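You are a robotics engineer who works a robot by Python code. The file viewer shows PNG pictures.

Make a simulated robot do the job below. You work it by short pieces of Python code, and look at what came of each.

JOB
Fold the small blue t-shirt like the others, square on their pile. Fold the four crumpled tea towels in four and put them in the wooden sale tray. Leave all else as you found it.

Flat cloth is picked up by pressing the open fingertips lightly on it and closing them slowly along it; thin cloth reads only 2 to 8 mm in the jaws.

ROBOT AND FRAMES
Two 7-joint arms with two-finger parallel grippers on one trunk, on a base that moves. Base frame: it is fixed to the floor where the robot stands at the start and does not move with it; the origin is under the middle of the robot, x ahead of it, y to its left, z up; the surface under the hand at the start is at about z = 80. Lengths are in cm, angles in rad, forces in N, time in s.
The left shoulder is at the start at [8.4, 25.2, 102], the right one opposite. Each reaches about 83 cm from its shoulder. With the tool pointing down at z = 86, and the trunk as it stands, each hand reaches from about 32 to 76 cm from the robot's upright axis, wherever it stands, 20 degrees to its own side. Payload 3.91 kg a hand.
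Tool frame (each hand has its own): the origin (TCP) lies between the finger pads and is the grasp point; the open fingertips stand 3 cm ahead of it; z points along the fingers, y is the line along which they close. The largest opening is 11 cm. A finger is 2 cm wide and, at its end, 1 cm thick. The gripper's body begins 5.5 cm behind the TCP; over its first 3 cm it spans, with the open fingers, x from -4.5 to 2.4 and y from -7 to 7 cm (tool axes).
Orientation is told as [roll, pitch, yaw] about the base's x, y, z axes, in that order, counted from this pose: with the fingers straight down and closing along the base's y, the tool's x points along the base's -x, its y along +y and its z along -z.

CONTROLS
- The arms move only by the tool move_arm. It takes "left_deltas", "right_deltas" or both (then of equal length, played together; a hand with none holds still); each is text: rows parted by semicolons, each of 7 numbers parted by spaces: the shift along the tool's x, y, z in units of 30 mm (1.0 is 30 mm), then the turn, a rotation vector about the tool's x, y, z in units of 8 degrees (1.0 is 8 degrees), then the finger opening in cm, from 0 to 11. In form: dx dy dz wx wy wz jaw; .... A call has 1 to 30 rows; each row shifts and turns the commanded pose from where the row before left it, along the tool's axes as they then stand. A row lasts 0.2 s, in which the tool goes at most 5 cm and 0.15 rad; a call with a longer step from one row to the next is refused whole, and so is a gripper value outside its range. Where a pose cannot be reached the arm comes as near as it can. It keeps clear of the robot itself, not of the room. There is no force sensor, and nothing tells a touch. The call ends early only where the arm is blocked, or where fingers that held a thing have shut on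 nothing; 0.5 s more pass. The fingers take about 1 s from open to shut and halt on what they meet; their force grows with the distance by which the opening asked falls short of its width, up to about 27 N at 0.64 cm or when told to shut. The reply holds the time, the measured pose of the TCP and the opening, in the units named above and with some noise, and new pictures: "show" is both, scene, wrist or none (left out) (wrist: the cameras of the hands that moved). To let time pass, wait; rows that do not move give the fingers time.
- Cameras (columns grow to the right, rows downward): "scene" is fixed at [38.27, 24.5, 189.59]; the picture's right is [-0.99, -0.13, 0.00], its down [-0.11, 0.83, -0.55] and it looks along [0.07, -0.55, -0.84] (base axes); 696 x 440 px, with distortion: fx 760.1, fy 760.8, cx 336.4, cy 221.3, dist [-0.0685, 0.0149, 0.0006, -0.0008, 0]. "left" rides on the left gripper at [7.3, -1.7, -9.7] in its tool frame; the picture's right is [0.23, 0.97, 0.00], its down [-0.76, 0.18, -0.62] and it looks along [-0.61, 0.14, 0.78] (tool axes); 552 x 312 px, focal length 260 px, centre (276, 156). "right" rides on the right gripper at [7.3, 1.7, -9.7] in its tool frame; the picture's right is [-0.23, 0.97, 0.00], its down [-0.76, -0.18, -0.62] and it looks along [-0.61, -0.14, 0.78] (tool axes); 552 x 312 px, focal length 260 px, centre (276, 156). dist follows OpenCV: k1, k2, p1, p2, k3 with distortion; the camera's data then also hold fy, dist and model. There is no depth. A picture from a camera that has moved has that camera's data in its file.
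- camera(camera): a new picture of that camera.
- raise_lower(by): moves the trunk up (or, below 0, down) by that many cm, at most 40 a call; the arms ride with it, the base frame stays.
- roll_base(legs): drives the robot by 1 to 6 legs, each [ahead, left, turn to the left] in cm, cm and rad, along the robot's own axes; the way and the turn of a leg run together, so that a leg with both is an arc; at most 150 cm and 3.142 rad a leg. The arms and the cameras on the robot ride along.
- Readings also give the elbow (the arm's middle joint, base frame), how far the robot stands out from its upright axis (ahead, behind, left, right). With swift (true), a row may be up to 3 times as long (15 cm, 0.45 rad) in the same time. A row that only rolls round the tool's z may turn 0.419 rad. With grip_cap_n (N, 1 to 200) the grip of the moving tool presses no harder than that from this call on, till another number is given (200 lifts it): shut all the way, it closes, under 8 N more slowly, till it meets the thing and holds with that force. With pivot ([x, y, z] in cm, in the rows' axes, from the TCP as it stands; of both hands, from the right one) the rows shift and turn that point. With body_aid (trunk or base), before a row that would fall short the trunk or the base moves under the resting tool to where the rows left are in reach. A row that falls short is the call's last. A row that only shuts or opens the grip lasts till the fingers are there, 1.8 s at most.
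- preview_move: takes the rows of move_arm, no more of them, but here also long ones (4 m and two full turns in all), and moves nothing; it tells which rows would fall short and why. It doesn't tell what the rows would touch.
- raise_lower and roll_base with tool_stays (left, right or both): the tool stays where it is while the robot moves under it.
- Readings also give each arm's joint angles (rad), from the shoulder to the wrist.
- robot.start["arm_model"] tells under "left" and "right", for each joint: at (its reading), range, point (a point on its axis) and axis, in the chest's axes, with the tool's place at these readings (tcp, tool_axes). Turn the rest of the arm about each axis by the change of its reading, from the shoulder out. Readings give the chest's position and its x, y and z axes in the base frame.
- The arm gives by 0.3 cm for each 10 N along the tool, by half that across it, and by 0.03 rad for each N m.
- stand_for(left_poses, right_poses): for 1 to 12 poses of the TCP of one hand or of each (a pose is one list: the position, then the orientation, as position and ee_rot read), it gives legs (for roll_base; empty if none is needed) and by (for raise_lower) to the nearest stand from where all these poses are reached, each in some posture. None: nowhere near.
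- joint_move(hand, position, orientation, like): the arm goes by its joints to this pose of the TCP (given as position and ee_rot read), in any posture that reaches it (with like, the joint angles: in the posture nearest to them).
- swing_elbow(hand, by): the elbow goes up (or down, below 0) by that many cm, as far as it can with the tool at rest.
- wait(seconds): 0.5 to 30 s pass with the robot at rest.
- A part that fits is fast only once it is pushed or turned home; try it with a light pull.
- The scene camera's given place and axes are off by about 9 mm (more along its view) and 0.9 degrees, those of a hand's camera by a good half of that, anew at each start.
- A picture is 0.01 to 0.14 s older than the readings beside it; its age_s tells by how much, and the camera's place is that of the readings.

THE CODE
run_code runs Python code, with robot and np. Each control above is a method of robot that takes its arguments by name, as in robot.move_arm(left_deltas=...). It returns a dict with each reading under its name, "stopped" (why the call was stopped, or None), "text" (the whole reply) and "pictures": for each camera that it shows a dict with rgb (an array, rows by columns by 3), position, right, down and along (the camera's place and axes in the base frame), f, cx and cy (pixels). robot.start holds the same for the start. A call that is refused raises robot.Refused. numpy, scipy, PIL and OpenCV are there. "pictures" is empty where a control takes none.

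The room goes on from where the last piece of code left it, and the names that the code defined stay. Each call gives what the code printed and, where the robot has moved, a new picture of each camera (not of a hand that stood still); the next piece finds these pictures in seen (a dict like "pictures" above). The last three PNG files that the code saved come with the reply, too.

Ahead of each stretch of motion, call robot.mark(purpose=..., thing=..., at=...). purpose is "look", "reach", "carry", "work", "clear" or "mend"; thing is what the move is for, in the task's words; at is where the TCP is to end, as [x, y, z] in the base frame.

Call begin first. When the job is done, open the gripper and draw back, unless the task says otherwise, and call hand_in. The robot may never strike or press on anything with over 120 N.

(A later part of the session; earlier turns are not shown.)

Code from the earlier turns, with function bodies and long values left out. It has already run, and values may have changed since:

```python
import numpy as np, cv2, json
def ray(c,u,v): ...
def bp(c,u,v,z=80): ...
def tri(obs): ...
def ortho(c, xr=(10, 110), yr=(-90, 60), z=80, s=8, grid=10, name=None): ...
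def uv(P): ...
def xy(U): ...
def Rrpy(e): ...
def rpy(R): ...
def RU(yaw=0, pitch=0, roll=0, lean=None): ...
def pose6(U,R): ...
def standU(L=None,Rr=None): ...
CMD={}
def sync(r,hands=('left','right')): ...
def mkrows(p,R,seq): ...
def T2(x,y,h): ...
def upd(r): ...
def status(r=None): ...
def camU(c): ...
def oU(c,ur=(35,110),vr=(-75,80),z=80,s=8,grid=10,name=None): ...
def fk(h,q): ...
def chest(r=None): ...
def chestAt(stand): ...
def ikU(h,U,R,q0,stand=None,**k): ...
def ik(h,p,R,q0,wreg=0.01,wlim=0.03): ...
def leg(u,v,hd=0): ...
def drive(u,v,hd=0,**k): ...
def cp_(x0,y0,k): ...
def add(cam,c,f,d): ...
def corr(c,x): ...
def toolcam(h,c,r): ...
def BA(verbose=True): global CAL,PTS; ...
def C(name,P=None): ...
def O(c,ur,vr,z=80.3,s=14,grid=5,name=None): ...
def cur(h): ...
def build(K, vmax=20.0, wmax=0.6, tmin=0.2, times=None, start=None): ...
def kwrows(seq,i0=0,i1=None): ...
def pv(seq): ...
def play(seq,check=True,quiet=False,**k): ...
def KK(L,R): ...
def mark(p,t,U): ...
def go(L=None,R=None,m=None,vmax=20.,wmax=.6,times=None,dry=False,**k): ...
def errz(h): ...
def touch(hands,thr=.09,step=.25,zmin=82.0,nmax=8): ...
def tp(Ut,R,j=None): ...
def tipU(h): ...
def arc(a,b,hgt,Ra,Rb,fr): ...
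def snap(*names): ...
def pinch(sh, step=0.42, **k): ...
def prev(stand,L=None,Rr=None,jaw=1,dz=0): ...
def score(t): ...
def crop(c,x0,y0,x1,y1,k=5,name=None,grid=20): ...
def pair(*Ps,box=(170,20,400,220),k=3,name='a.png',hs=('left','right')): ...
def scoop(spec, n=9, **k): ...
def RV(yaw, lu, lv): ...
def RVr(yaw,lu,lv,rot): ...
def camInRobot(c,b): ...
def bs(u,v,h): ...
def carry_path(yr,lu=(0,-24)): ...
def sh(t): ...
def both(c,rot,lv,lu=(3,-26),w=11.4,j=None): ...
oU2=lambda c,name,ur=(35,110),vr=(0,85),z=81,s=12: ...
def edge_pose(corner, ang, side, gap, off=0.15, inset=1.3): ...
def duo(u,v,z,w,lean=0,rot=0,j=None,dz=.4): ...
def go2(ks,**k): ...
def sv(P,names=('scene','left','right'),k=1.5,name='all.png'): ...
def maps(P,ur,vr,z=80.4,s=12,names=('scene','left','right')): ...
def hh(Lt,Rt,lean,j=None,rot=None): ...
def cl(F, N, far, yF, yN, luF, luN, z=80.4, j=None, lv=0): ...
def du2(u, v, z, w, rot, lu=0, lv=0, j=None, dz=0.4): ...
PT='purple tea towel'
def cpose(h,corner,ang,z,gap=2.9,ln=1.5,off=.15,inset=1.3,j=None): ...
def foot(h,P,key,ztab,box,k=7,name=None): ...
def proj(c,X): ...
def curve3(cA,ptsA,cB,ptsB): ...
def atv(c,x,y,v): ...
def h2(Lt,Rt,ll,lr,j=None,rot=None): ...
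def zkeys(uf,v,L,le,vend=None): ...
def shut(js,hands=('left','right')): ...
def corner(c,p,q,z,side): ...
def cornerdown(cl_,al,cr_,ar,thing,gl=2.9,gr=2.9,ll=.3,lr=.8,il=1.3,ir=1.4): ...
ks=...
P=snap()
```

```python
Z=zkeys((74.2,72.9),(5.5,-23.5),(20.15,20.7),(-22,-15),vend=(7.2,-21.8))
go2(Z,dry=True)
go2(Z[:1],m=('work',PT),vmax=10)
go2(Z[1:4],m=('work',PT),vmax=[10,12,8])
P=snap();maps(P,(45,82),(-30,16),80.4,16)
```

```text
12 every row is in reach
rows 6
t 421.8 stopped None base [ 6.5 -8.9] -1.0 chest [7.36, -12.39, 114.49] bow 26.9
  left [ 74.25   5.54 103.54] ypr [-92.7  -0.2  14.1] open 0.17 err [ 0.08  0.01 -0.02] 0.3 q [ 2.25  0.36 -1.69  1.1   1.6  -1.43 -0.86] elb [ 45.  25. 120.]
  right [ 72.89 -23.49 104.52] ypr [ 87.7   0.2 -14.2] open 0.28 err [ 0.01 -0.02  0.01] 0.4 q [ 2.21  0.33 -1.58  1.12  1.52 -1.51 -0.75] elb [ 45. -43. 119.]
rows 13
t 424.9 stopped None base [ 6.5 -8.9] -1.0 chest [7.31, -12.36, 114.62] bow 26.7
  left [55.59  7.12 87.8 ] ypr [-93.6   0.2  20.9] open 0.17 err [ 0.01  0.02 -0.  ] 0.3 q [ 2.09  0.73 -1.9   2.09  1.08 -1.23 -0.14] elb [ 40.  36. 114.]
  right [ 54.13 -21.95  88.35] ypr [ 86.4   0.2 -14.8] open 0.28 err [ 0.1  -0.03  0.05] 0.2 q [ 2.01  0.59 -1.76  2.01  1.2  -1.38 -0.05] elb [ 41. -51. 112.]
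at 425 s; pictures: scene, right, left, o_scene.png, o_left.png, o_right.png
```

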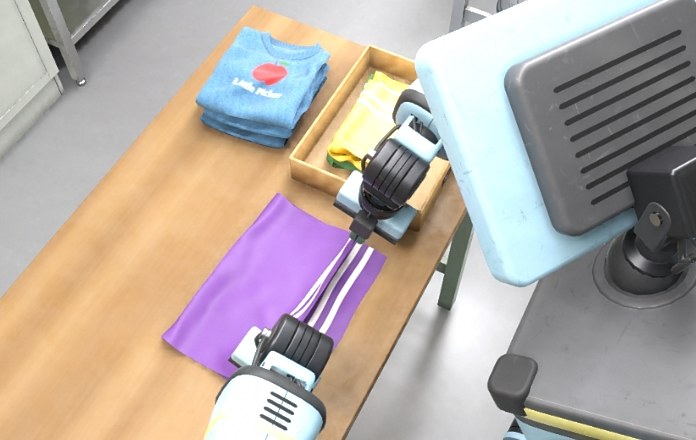

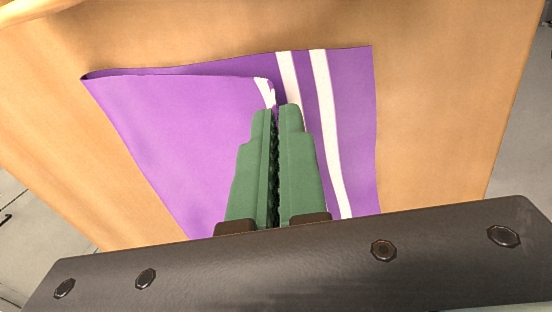

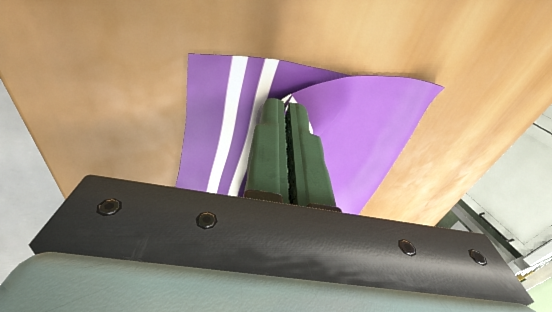

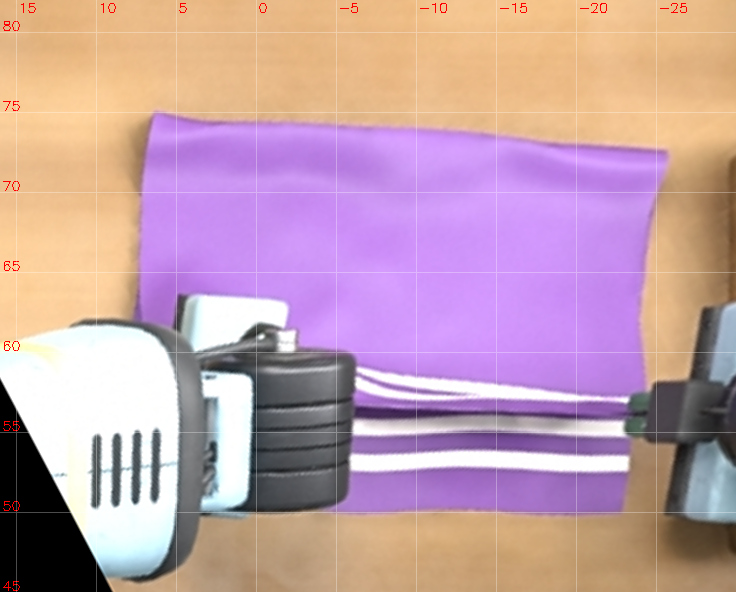

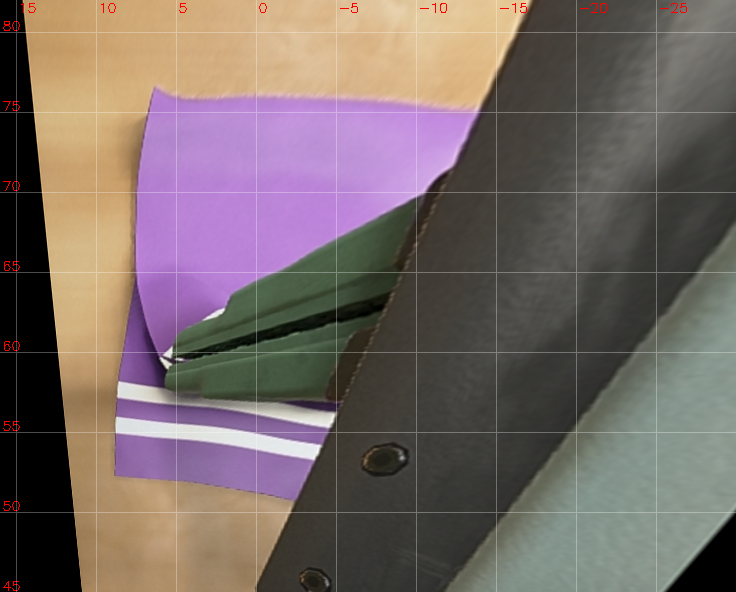

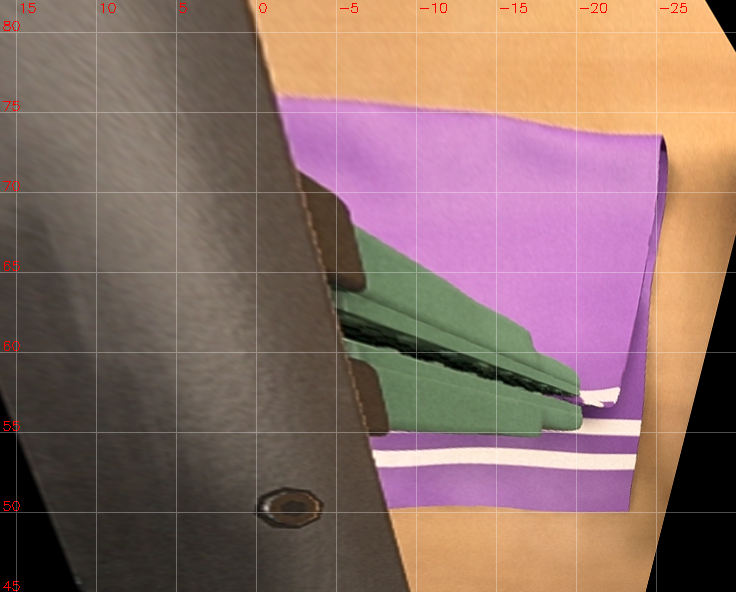

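```python
Z=zkeys((74.2,72.9),(5.5,-23.5),(20.15,20.7),(-24,-18),vend=(7.35,-21.7))
go2(Z[4:],m=('work',PT),vmax=5)
a=tipU('left');b=tipU('right')
rel=[h2(a+[-.4,0,.1],b+[-.4,0,.1],-22,-16,1.4),h2(a+[-1.1,0,.5],b+[-1.1,0,.5],-18,-14,3.2),h2(a+[-2.8,0,3.8],b+[-2.8,0,3.8],-14,-14,3.6)]
F=(70.6,-8.6);N=(52.5,-7.4)
hi=cl(F,N,'left',-180,0,-9,-12,89,4.4)
mid=(tp((61,2,91),RVr(-137,-11,0,0),4),tp((50.5,-16.5,90),RVr(45,-13,0,0),4))
go2(rel+[mid,hi],dry=True)
go2(rel[:2],m=('clear',PT),times=[.4,.4])
go2(rel[2:]+[mid,hi],m=('reach',PT),vmax=[9,18,18],wmax=.7)
P=snap();maps(P,(45,82),(-30,16),80.45,16)
```

```text
rows 5
t 426.4 stopped None base [ 6.5 -8.9] -1.0 chest [7.33, -12.37, 114.58] bow 26.8
  left [53.28  7.37 84.61] ypr [-93.6   0.   23.9] open 0.17 err [ 0.09 -0.06 -0.03] 0.1 q [ 2.03  0.75 -1.96  2.17  0.89 -1.22 -0.01] elb [ 40.  36. 112.]
  right [ 51.75 -21.69  85.16] ypr [ 86.4  -0.1 -17.8] open 0.28 err [ 0.12 -0.05  0.01] 0.2 q [ 1.94  0.6  -1.81  2.1   1.04 -1.37  0.07] elb [ 41. -51. 110.]
17 every row is in reach
rows 4
t 427.7 stopped None base [ 6.5 -8.9] -1.0 chest [7.33, -12.38, 114.58] bow 26.8
  left [52.4   7.41 85.29] ypr [-93.6   0.1  18.1] open 3.16 err [0.03 0.   0.04] 0.2 q [ 2.06  0.75 -1.94  2.15  1.05 -1.23 -0.08] elb [ 40.  36. 113.]
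  right [ 50.82 -21.7   85.71] ypr [ 86.4   0.1 -14.2] open 3.16 err [ 0.09 -0.04 -0.  ] 0.2 q [ 1.95  0.6  -1.78  2.1   1.12 -1.39  0.04] elb [ 41. -51. 111.]
rows 14
t 431.0 stopped None base [ 6.5 -8.9] -1.0 chest [7.3, -12.39, 114.71] bow 26.7
  left [70.21 -8.57 91.98] ypr [176.1   9.    0.2] open 4.37 err [ 0.08 -0.01  0.02] 0.3 q [ 2.08  0.05 -1.77  0.99  1.6  -1.33 -2.25] elb [ 47.  14. 115.]
  right [52.01 -7.31 92.34] ypr [ -3.8 -12.    0. ] open 4.37 err [0.13 0.05 0.01] 0.0 q [ 1.93  0.18 -1.55  1.79  1.26 -1.61  1.65] elb [ 46. -38. 110.]
at 431 s; pictures: scene, right, left, o_scene.png, o_left.png, o_right.png
```

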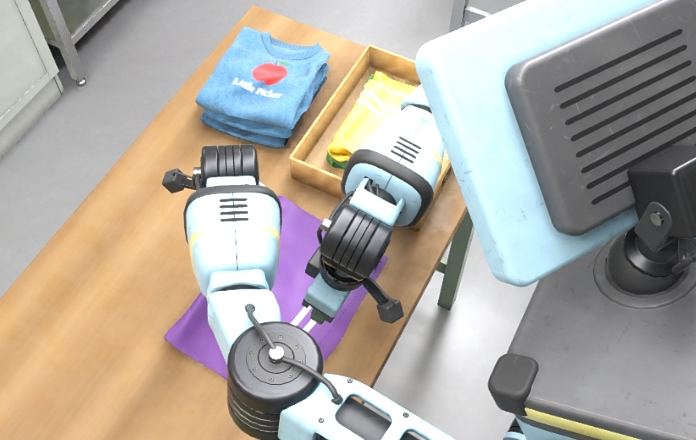

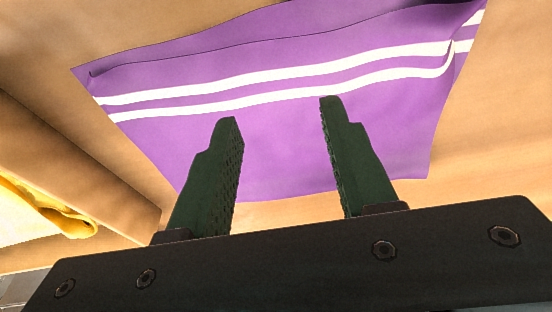

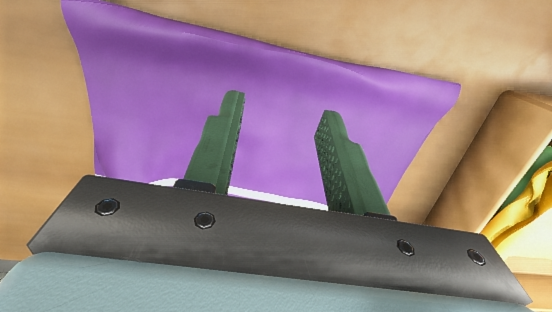

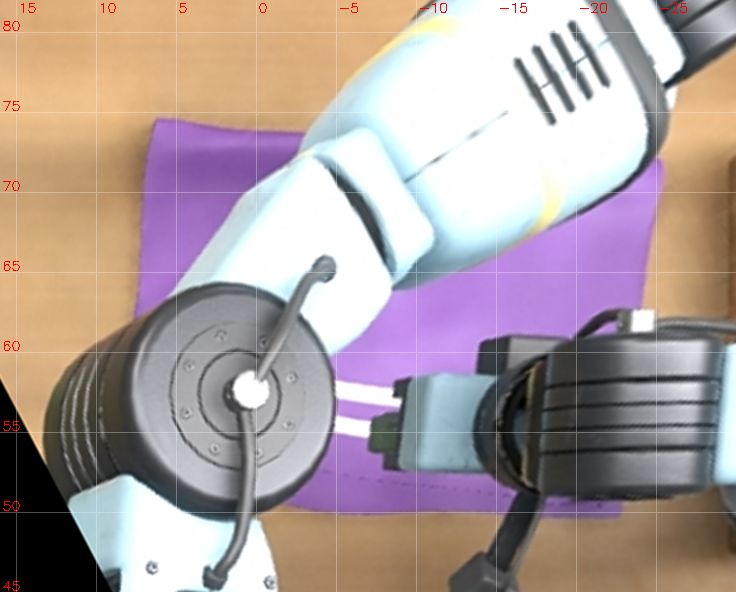

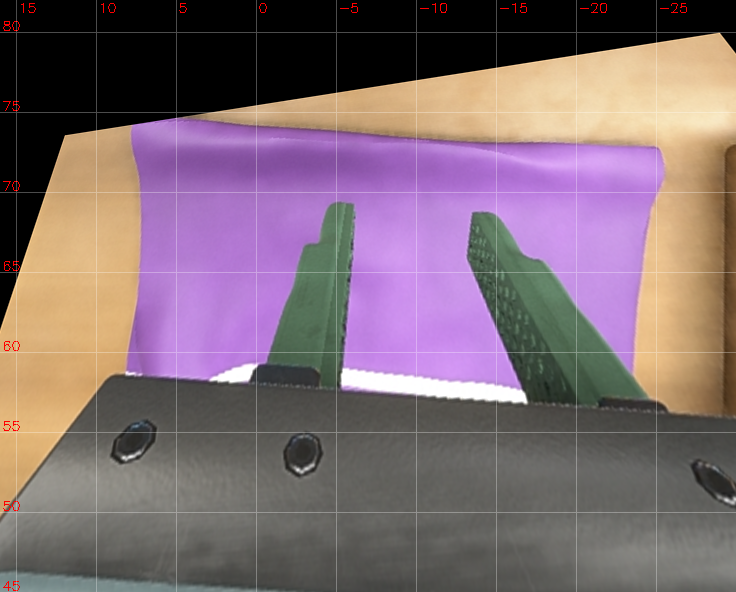

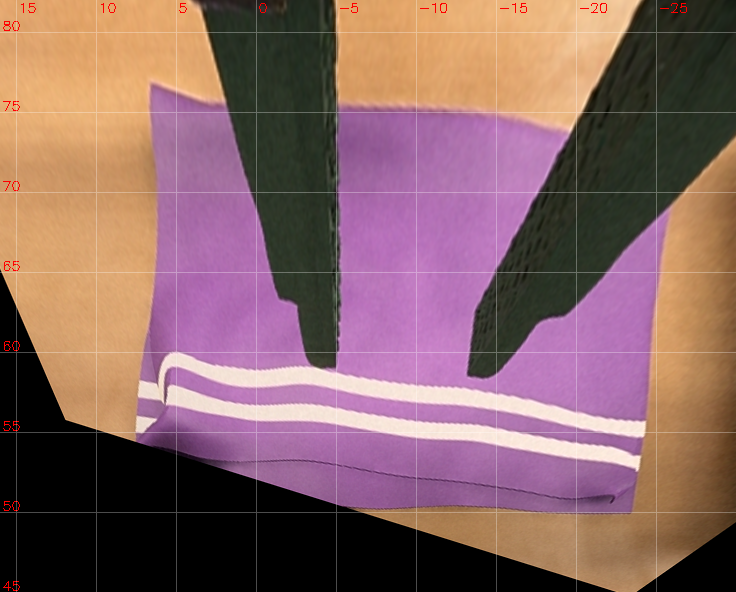

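```python
F=(70.3,-8.75);N=(52.3,-7.7)
def cl2(F,N,luF,luN,z,jF,jN,dzF=0):
    a,b=cl(F,N,'left',-180,0,luF,luN,z)
    return (a[0]+[0,0,dzF],a[1],jF),(b[0],b[1],jN)
ks=[cl2(F,N,-9,-13,82,4.0,4.2),cl2(F,N,-9,-13,80.25,4.0,4.2,.15)]
go2(ks,m=('reach',PT),vmax=[12,4])
touch(['left','right'],thr=.09,step=.15,zmin=82.7)
print(tipU('left'),tipU('right'))
play({h:[(cur(h)[0],cur(h)[1],j) for j in np.linspace(CMD[h][2],2.2,6)[1:]] for h in('left','right')},check=False)
P=snap('left','right');sv(P,('left','right'),1.8)
```

```text
rows 6
t 432.7 stopped None base [ 6.5 -8.9] -1.0 chest [7.28, -12.4, 114.7] bow 26.7
  left [69.9  -8.69 83.4 ] ypr [1.766e+02 9.100e+00 1.000e-01] open 4.06 err [0.07 0.03 0.04] 0.2 q [ 1.95  0.02 -1.84  0.92  1.54 -1.2  -2.24] elb [ 47.  13. 110.]
  right [51.79 -7.7  83.64] ypr [ -3.3 -12.9   0. ] open 4.09 err [ 0.16 -0.04  0.07] 0.1 q [ 1.8   0.18 -1.67  1.75  1.09 -1.49  1.66] elb [ 45. -38. 106.]
{'left': (np.float64(83.21), np.float64(0.17)), 'right': (np.float64(83.5), np.float64(0.13))}
[70.3  -8.75 80.25] [52.3   -7.7   80.575]
rows 5
t 435.4 stopped None base [ 6.5 -8.9] -1.0 chest [7.25, -12.39, 114.7] bow 26.6
  left [69.91 -8.71 83.38] ypr [ 1.766e+02  9.300e+00 -1.000e-01] open 2.16 err [0.08 0.01 0.17] 0.4 q [ 1.95  0.01 -1.84  0.92  1.54 -1.2  -2.24] elb [ 46.  13. 110.]
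  right [51.73 -7.71 83.65] ypr [ -3.3 -13.2  -0.2] open 2.1 err [ 0.1  -0.05  0.15] 0.3 q [ 1.8   0.18 -1.67  1.76  1.09 -1.49  1.66] elb [ 45. -38. 106.]
at 435 s; pictures: scene, right, left, left_v.png, right_v.png
```

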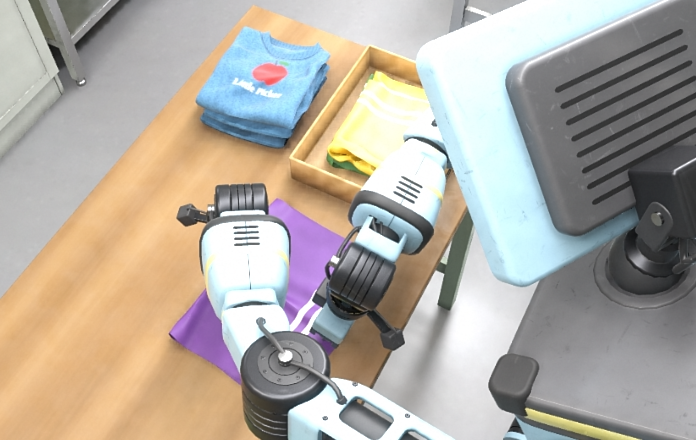

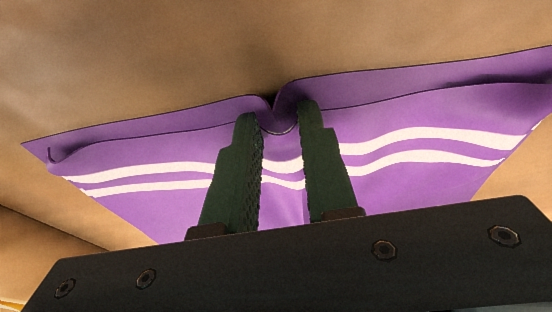

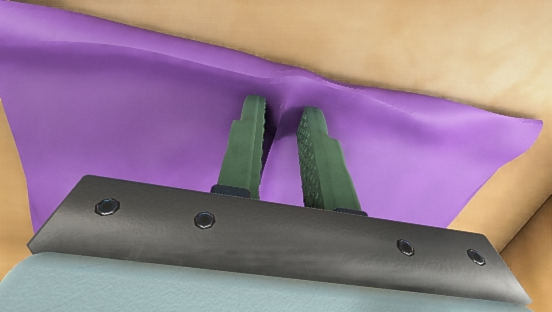

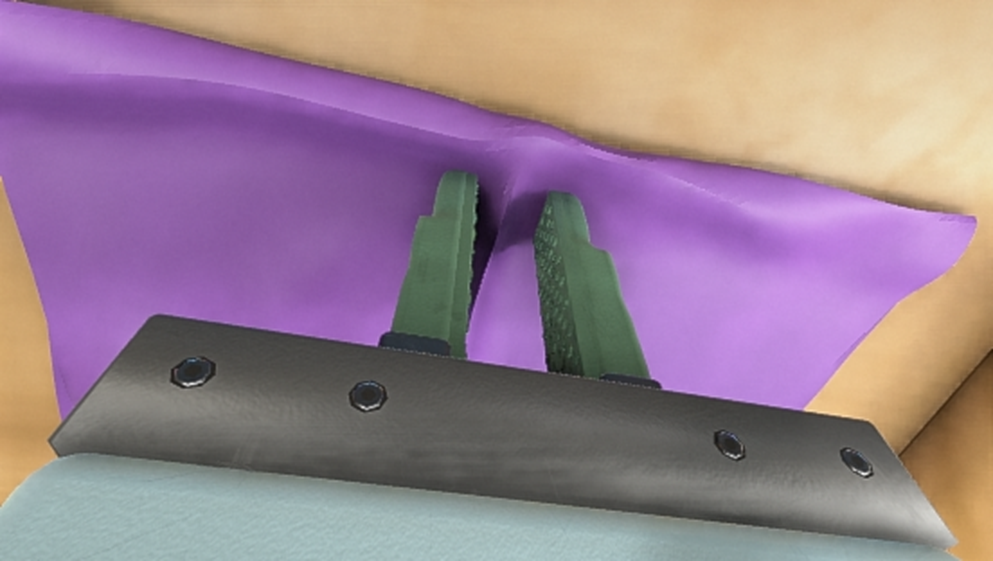

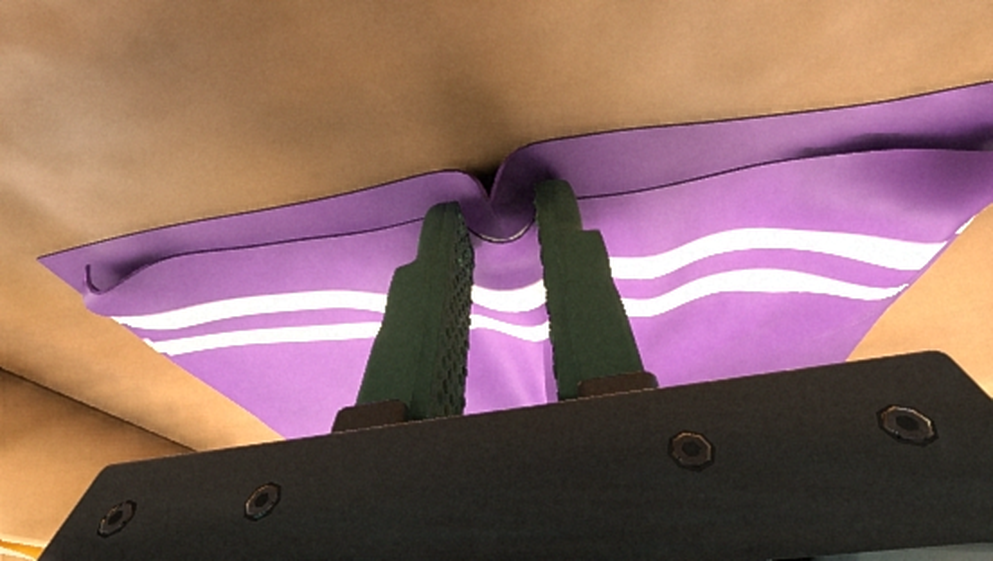

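```python
K={h:[(cur(h)[0]+[0,0,dz],cur(h)[1],j) for j in(1.7,1.2,.7,0)] for h,dz in(('left',.08),('right',0))}
play(K,check=False)
go2([cl(F,N,'left',-180,0,-9,-13,81.2),cl(F,N,'left',-180,0,-9,-13,86)],m=('work',PT),vmax=[2.5,6])
P=snap('left','right');sv(P,('left','right'),1.8)
```

```text
rows 4
t 437.2 stopped None base [ 6.5 -8.9] -1.0 chest [7.27, -12.39, 114.7] bow 26.7
  left [69.89 -8.67 83.38] ypr [ 1.766e+02  9.200e+00 -1.000e-01] open 0.22 err [0.05 0.06 0.09] 0.3 q [ 1.95  0.02 -1.84  0.92  1.53 -1.2  -2.24] elb [ 47.  13. 110.]
  right [51.78 -7.71 83.69] ypr [ -3.4 -13.    0.1] open 0.25 err [ 0.15 -0.05  0.19] 0.1 q [ 1.8   0.19 -1.67  1.76  1.09 -1.49  1.66] elb [ 45. -38. 106.]
rows 7
t 439.0 stopped None base [ 6.5 -8.9] -1.0 chest [7.31, -12.4, 114.6] bow 26.7
  left [69.92 -8.71 88.97] ypr [176.7   9.2   0. ] open 0.22 err [0.09 0.02 0.01] 0.2 q [ 2.05  0.04 -1.81  0.99  1.58 -1.27 -2.22] elb [ 47.  14. 113.]
  right [51.7  -7.7  89.44] ypr [ -3.3 -12.9   0.1] open 0.25 err [ 0.07 -0.04  0.12] 0.2 q [ 1.9   0.19 -1.6   1.81  1.2  -1.57  1.66] elb [ 45. -38. 109.]
at 439 s; pictures: scene, right, left, left_v.png, right_v.png
```

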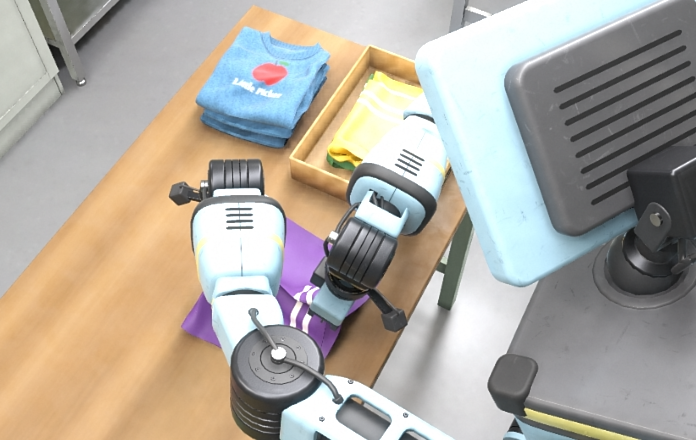

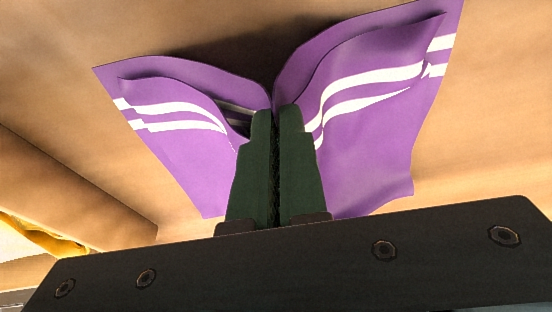

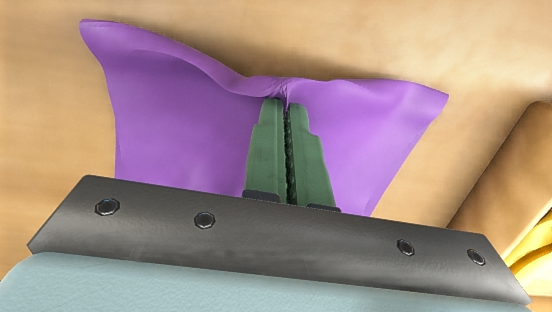

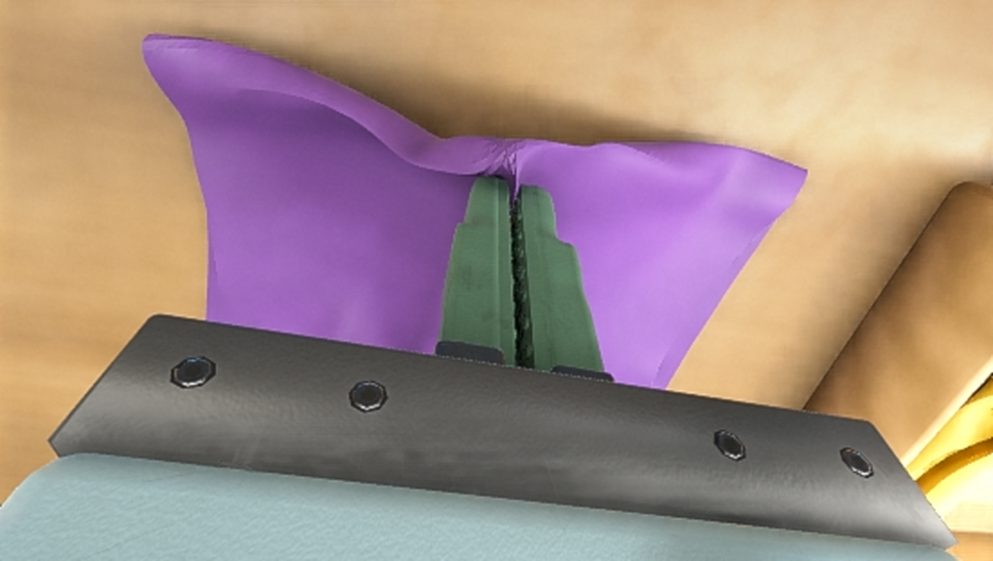

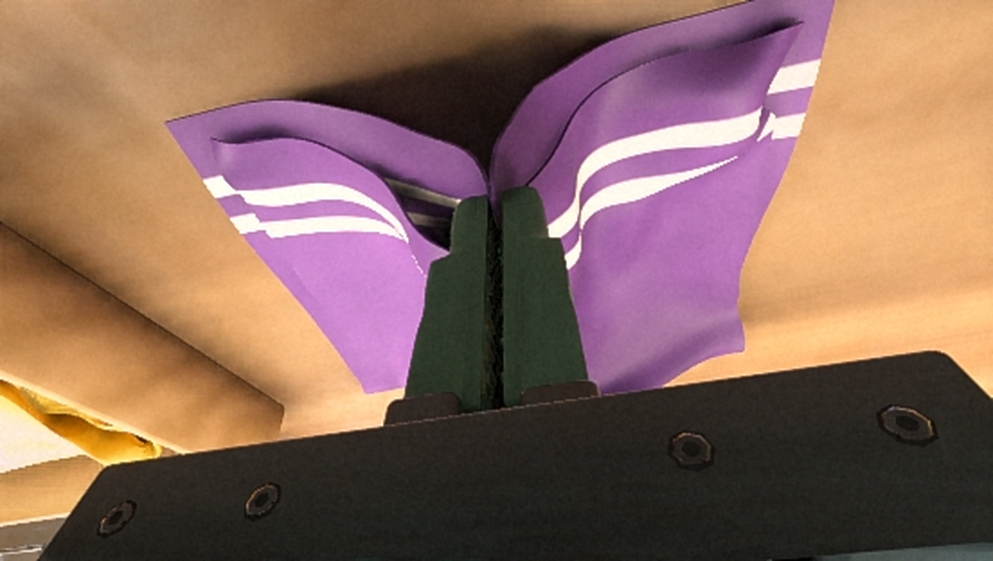

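```python
W=18.05
go2([cl((70.2,-8.75),(52.2,-7.7),'left',-180,0,-12,-15,99)],m=('work',PT),vmax=9)
P=snap();sv(P,('left','right'),1.8);crop(P['scene'],230,200,400,370,5,'c1.png')
```

```text
rows 8
t 441.2 stopped None base [ 6.5 -8.9] -1.0 chest [7.34, -12.43, 114.57] bow 26.8
  left [ 69.66  -8.72 101.94] ypr [1.767e+02 1.220e+01 1.000e-01] open 0.22 err [ 0.08 -0.01  0.01] 0.2 q [ 2.25  0.09 -1.73  1.07  1.66 -1.42 -2.2 ] elb [ 46.  16. 120.]
  right [ 51.5  -7.7 102.3] ypr [ -3.5 -15.3  -0.1] open 0.25 err [ 0.07 -0.05  0.  ] 0.4 q [ 2.09  0.18 -1.42  1.83  1.4  -1.74  1.66] elb [ 46. -38. 116.]
at 441 s; pictures: scene, right, left, left_v.png, right_v.png, c1.png
```

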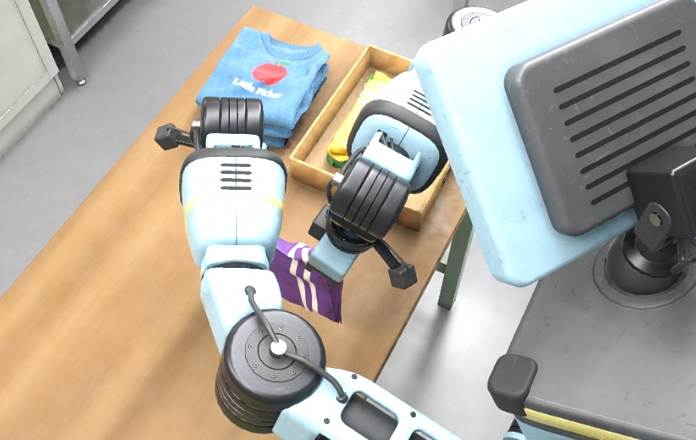

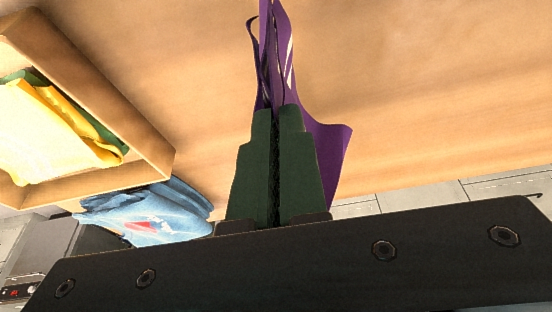

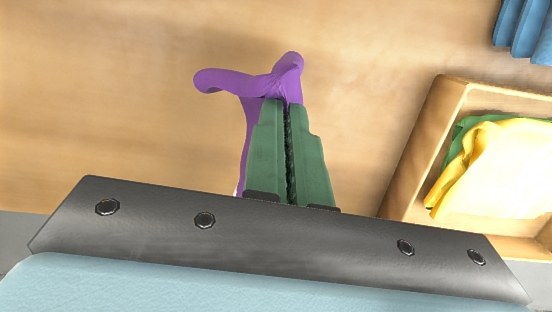

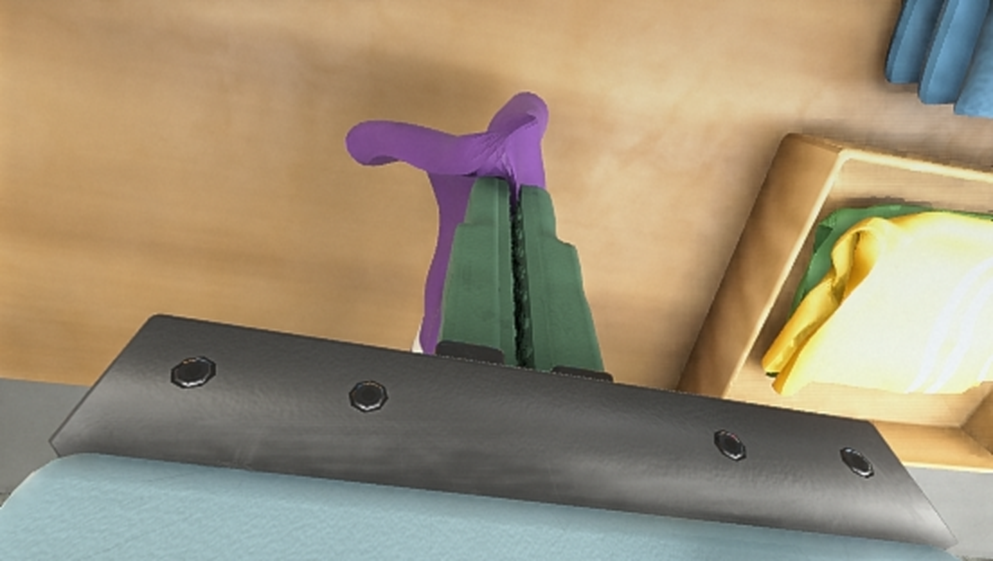

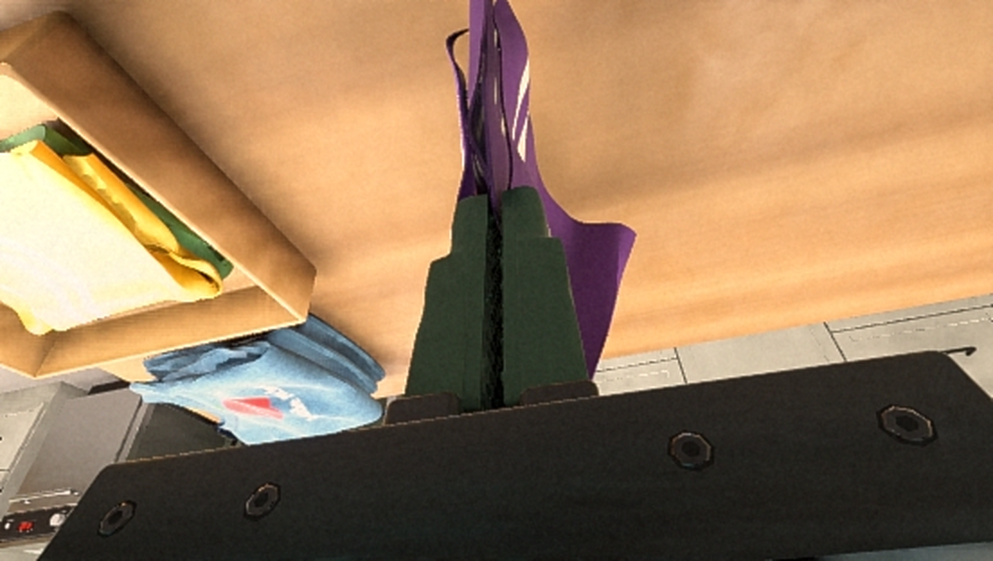

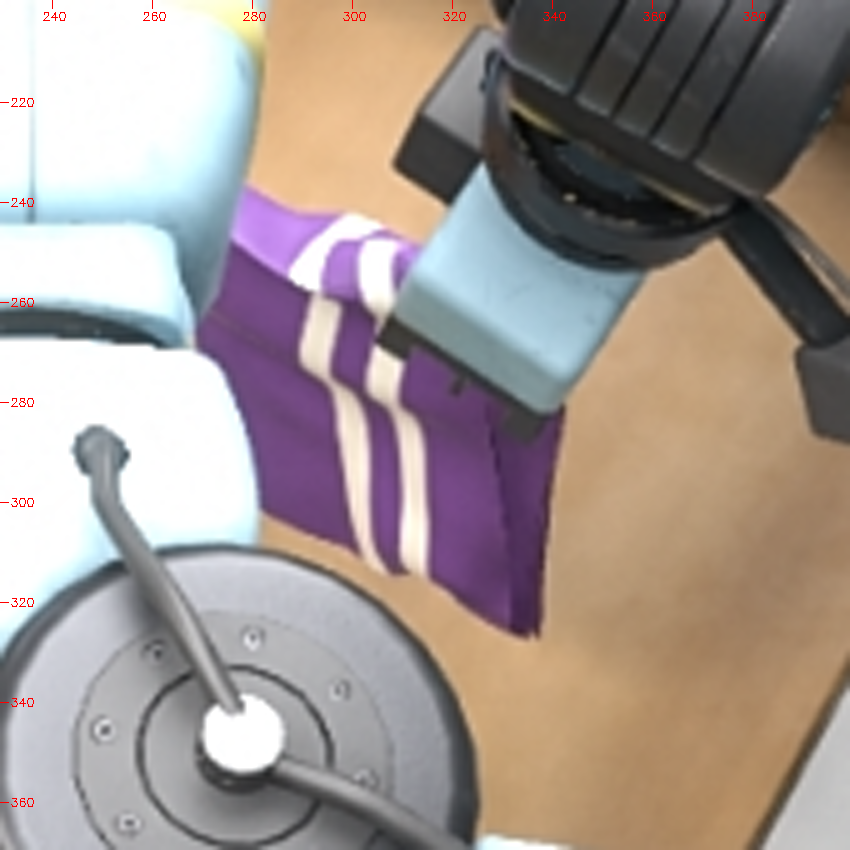

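```python
cL=C('left',P);cR=C('right',P)
print(tri([(cL,197,86),(cR,352,129)]))
for z in(85,86,88,92,96): print(z,bp(cL,293,56,z).round(1),bp(cL,240,97,z).round(1),bp(cR,318,121,z).round(1))
crop(P['left'],180,40,330,140,6,'c1.png');crop(P['right'],280,80,380,210,6,'c2.png')
```

```text
(array([68.54738959, -1.83625785, 87.47961746]), [0.2568385095860246, 0.2568385095860261])
85 [ 72.5 -10.6  85. ] [67.4 -5.7 85. ] [68.3 -6.  85. ]
86 [ 72.6 -10.5  86. ] [67.7 -5.7 86. ] [67.2 -6.  86. ]
88 [ 72.8 -10.2  88. ] [68.2 -5.8 88. ] [65.1 -5.9 88. ]
92 [73.1 -9.7 92. ] [69.3 -6.  92. ] [60.8 -5.9 92. ]
96 [73.4 -9.2 96. ] [70.3 -6.2 96. ] [56.5 -5.8 96. ]
at 441 s; pictures: c1.png, c2.png
```

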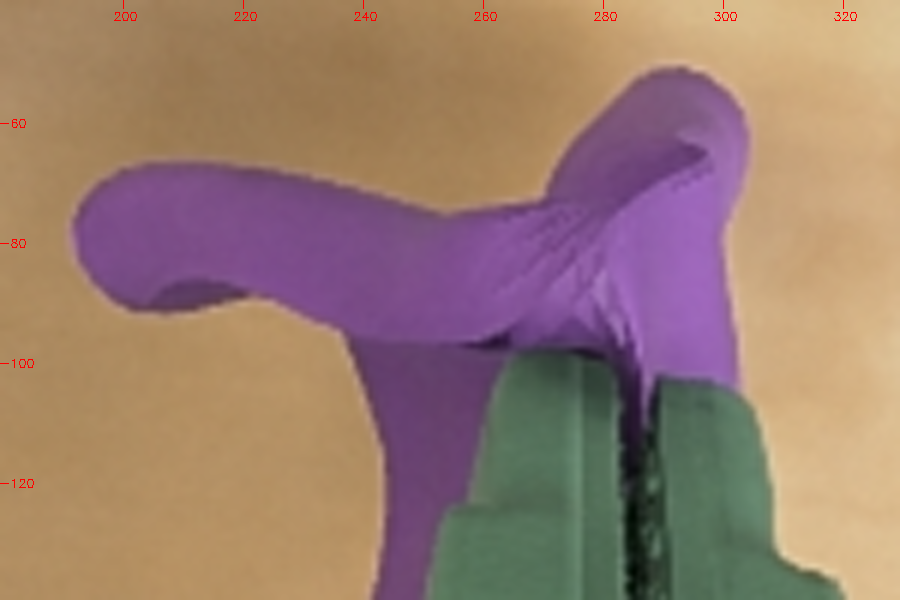

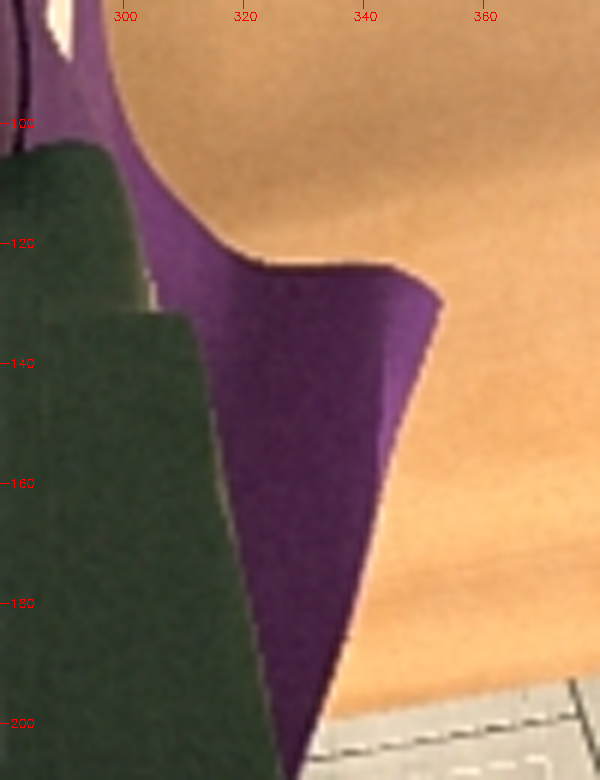

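```python
def du3(u,v,z,w,lu,tilt,j=None,dz=.4,roll=None):
    # side by side, the left end lower by tilt degrees; the hands lean with it
    t=np.radians(tilt);e=np.array([0,np.cos(t),-np.sin(t)]);c=np.array([u,v,z],float)
    lv=tilt if roll is None else roll
    return tp(c+e*w/2,RV(-90,lu,lv),j),tp(c-e*w/2+[0,0,dz],RV(90,lu,lv),j)
for tilt,roll in((20,0),(20,-10),(20,-20),(0,-20)):
    ks=[du2(53,-8.5,102,W,-50,-13),du3(41,-9.0,104,W,-12,tilt,roll=roll)]
    print(tilt,roll,end=' ');go2(ks,dry=True)
```

```text
20 0 14 every row is in reach
20 -10 14 every row is in reach
20 -20 15 every row is in reach
0 -20 15 every row is in reach
at 442 s; pictures: scene
```

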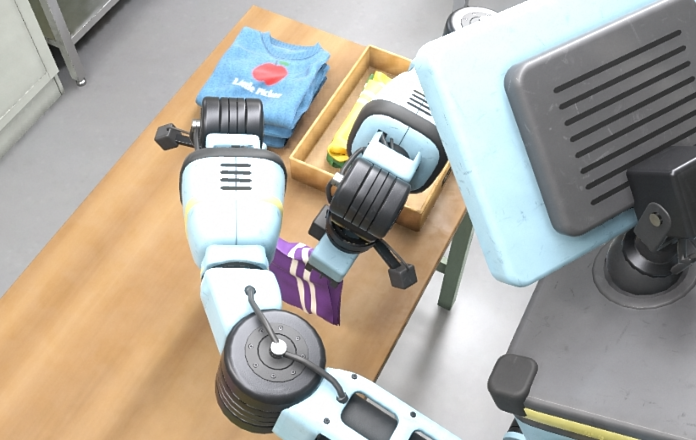

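```python
def du4(u,v,z,w,lu,lvl,lvr,j=None,dz=.4):
    return tp((u,v+w/2,z),RV(-90,lu,lvl),j),tp((u,v-w/2,z+dz),RV(90,lu,lvr),j)
ks=[du2(53,-8.5,101.5,W,-50,-15,-12),du4(41,-9.0,102.5,W,-12,-24,-15)]
go2(ks,dry=True)
lay=[(39.5,-46,96,-12),(47.5,-46.2,92.8,-6),(55.5,-46.4,90.6,0),(62,-46.4,88.2,6),(66.6,-46.4,85.0,10)]
kk=[du4(39,-46,102.5,W,-12,-24,-15)]+[du4(u,v,z,W,l,-24,-15) for u,v,z,l in lay]
print(sh(prev((5,-46,0),[k[0] for k in kk],[k[1] for k in kk])))
```

```text
14 every row is in reach
left hand would fall short: row 6 (row 6: the arm is stretched; short by 0.4 cm and 0.0 rad)
at 442 s; pictures: scene
```

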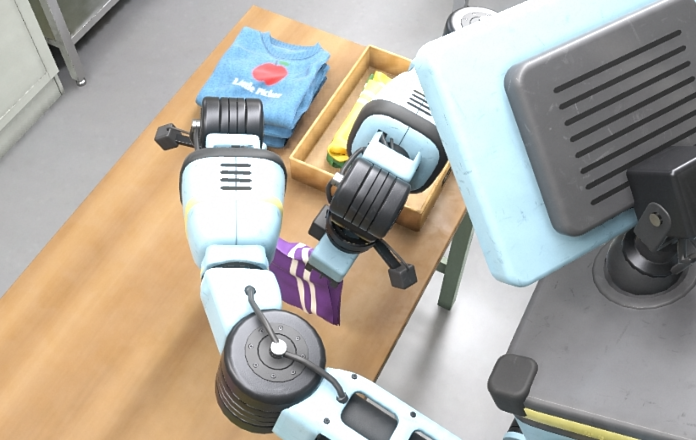

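```python
go2(ks,m=('carry',PT),vmax=15,wmax=.5)
mark('carry',PT,(40,-39,105))
drive(6,-49,0)
P=snap();sv(P,('left','right'),1.8)
cL=C('left',P);cR=C('right',P);print(tipU('left'),tipU('right'))
```

```text
rows 17
t 446.4 stopped None base [ 6.5 -8.9] -1.0 chest [7.29, -12.38, 114.69] bow 26.7
  left [ 40.49  -1.16 105.12] ypr [-84.8  23.2  13. ] open 0.22 err [ 0.06  0.03 -0.06] 0.3 q [ 2.63  0.22 -1.79  2.17  1.95 -1.66  0.3 ] elb [ 41.  20. 132.]
  right [ 40.47 -18.78 105.75] ypr [ 93.4 -14.5 -12.5] open 0.25 err [0.07 0.02 0.02] 0.3 q [ 2.05  0.67 -1.19  2.43  1.63 -1.59  0.14] elb [ 40. -53. 115.]
t 450.4 stopped None base [  5.8 -50.3] -0.3 chest [-7.77, -50.71, 114.71] bow 26.7
  left [ 39.85 -42.   105.13] ypr [-84.1  23.2  13. ] open 0.22 err [0. 0. 0.] 0.0 q [ 2.63  0.22 -1.79  2.17  1.95 -1.66  0.3 ] elb [ 40. -21. 132.]
  right [ 40.11 -59.61 105.74] ypr [ 94.  -14.6 -12.5] open 0.25 err [0. 0. 0.] 0.0 q [ 2.05  0.67 -1.19  2.43  1.63 -1.59  0.14] elb [ 40. -94. 115.]
[ 40.40003497 -40.78111618 102.44342892] [ 40.70605392 -58.82820252 102.9057182 ]
at 451 s; pictures: scene, right, left, left_v.png, right_v.png
```

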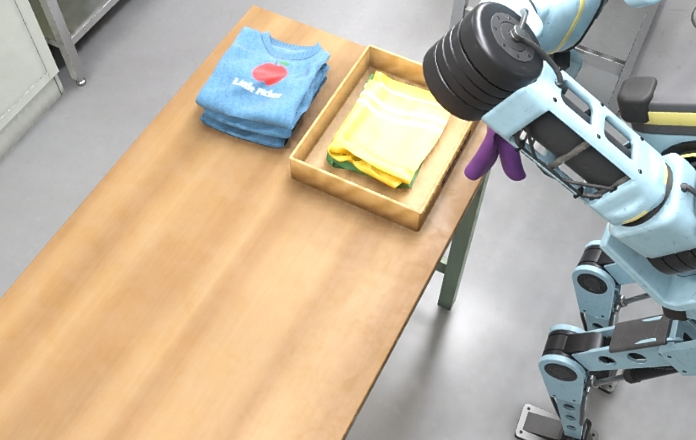

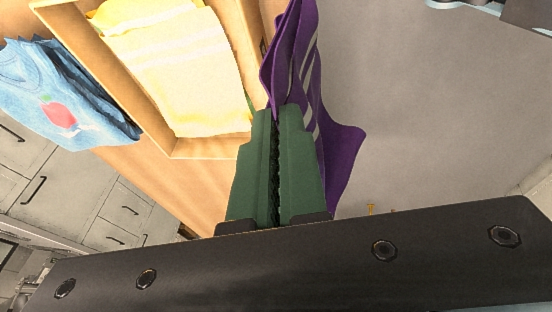

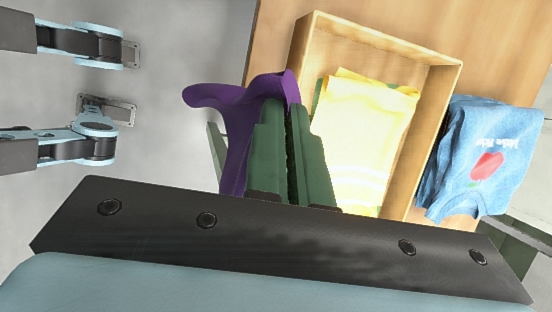

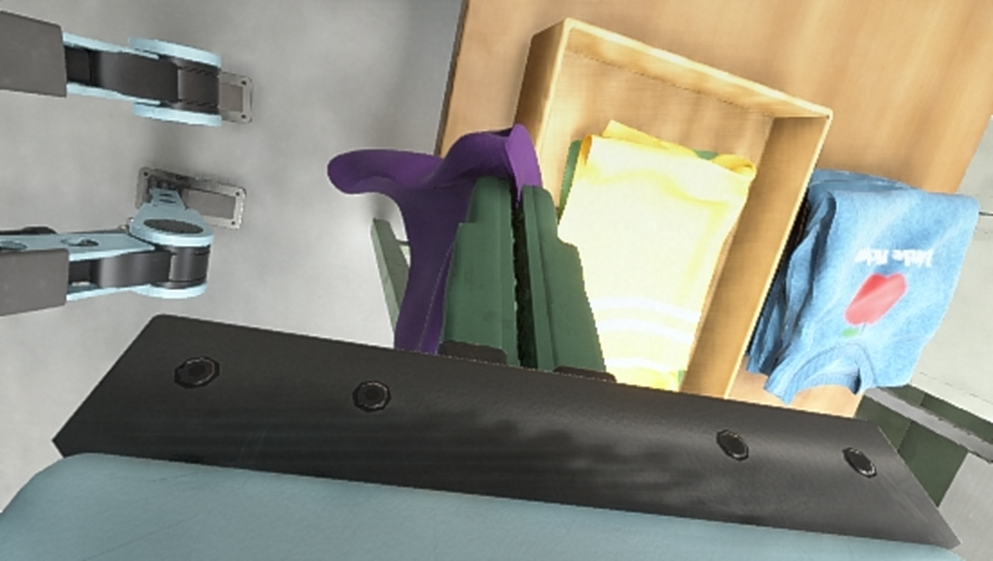

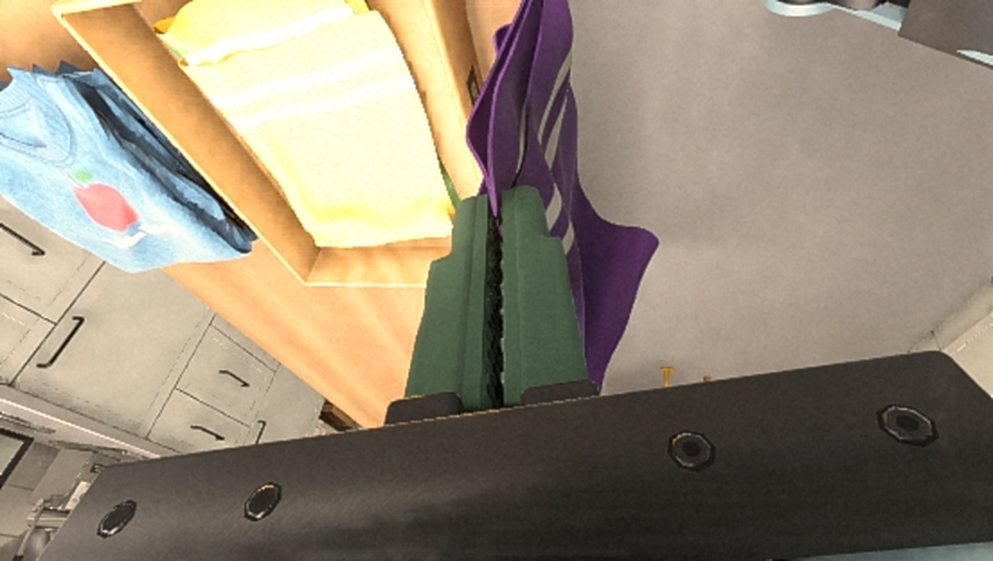

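```python
cS=C('scene',P)
print(tri([(cL,186,98),(cR,365,134)]),tri([(cS,519,179),(cR,365,134)]))
print(tri([(cL,224,118),(cR,333,122)]))
crop(P['scene'],440,100,560,200,7,'c1.png')
```

```text
(array([ 34.9159896 , -41.97920175,  89.84858632]), [0.23774853794177264, 0.2377485379417895]) (array([ 34.94265567, -41.19017894,  89.20429035]), [0.33920523947523334, 0.33920523947523307])
(array([ 38.86715137, -43.36696683,  88.98071879]), [0.26500148390026473, 0.265001483900261])
at 451 s; pictures: c1.png
```

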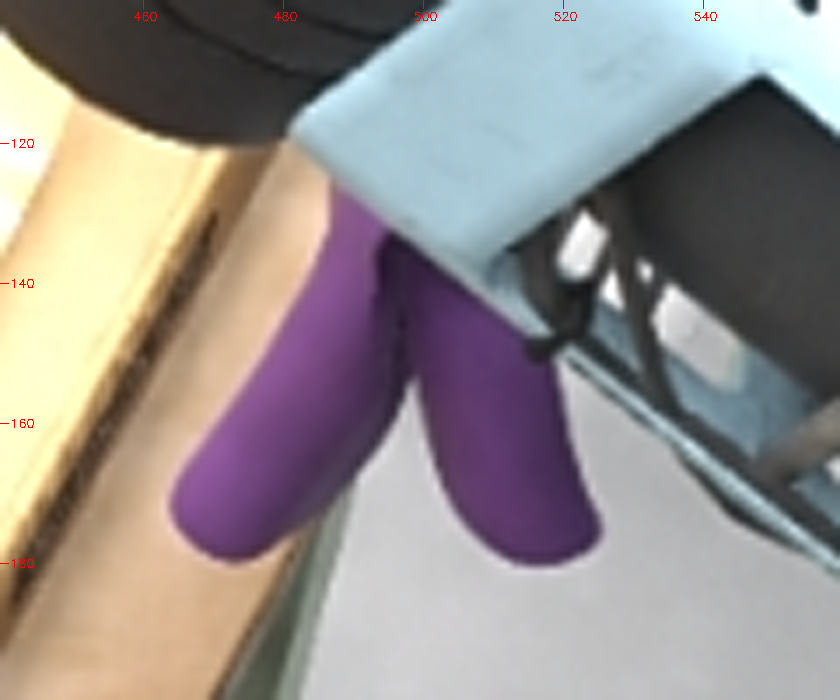

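```python
lay=[(40.5,-46.8,96,-12),(48,-46.6,93.3,-6),(55.5,-46.7,91.8,0),(62,-46.8,88.3,6),(66.6,-46.8,85.0,9)]
ks=[du4(u,v,z,W,l,-24,-15) for u,v,z,l in lay]
go2(ks,m=('carry',PT),vmax=[11,13,12,10,6])
P=snap();sv(P,('left','right'),1.8);crop(P['scene'],280,30,500,240,4,'c1.png')
```

```text
rows 19
t 455.4 stopped None base [  5.8 -50.3] -0.3 chest [-7.77, -50.66, 114.81] bow 26.6
  left [ 67.11 -38.97  87.71] ypr [-93.8  23.6  -9.6] open 0.22 err [0.08 0.03 0.  ] 0.2 q [ 2.05 -0.04 -2.04  0.74  1.72 -1.66 -0.86] elb [ 46. -29. 113.]
  right [ 66.98 -56.51  88.21] ypr [ 87.8 -14.8   9.1] open 0.25 err [-0.07  0.09 -0.05] 0.2 q [ 1.81  0.21 -1.36  0.96  1.59 -1.52 -0.84] elb [ 45. -80. 107.]
at 455 s; pictures: scene, right, left, left_v.png, right_v.png, c1.png
```

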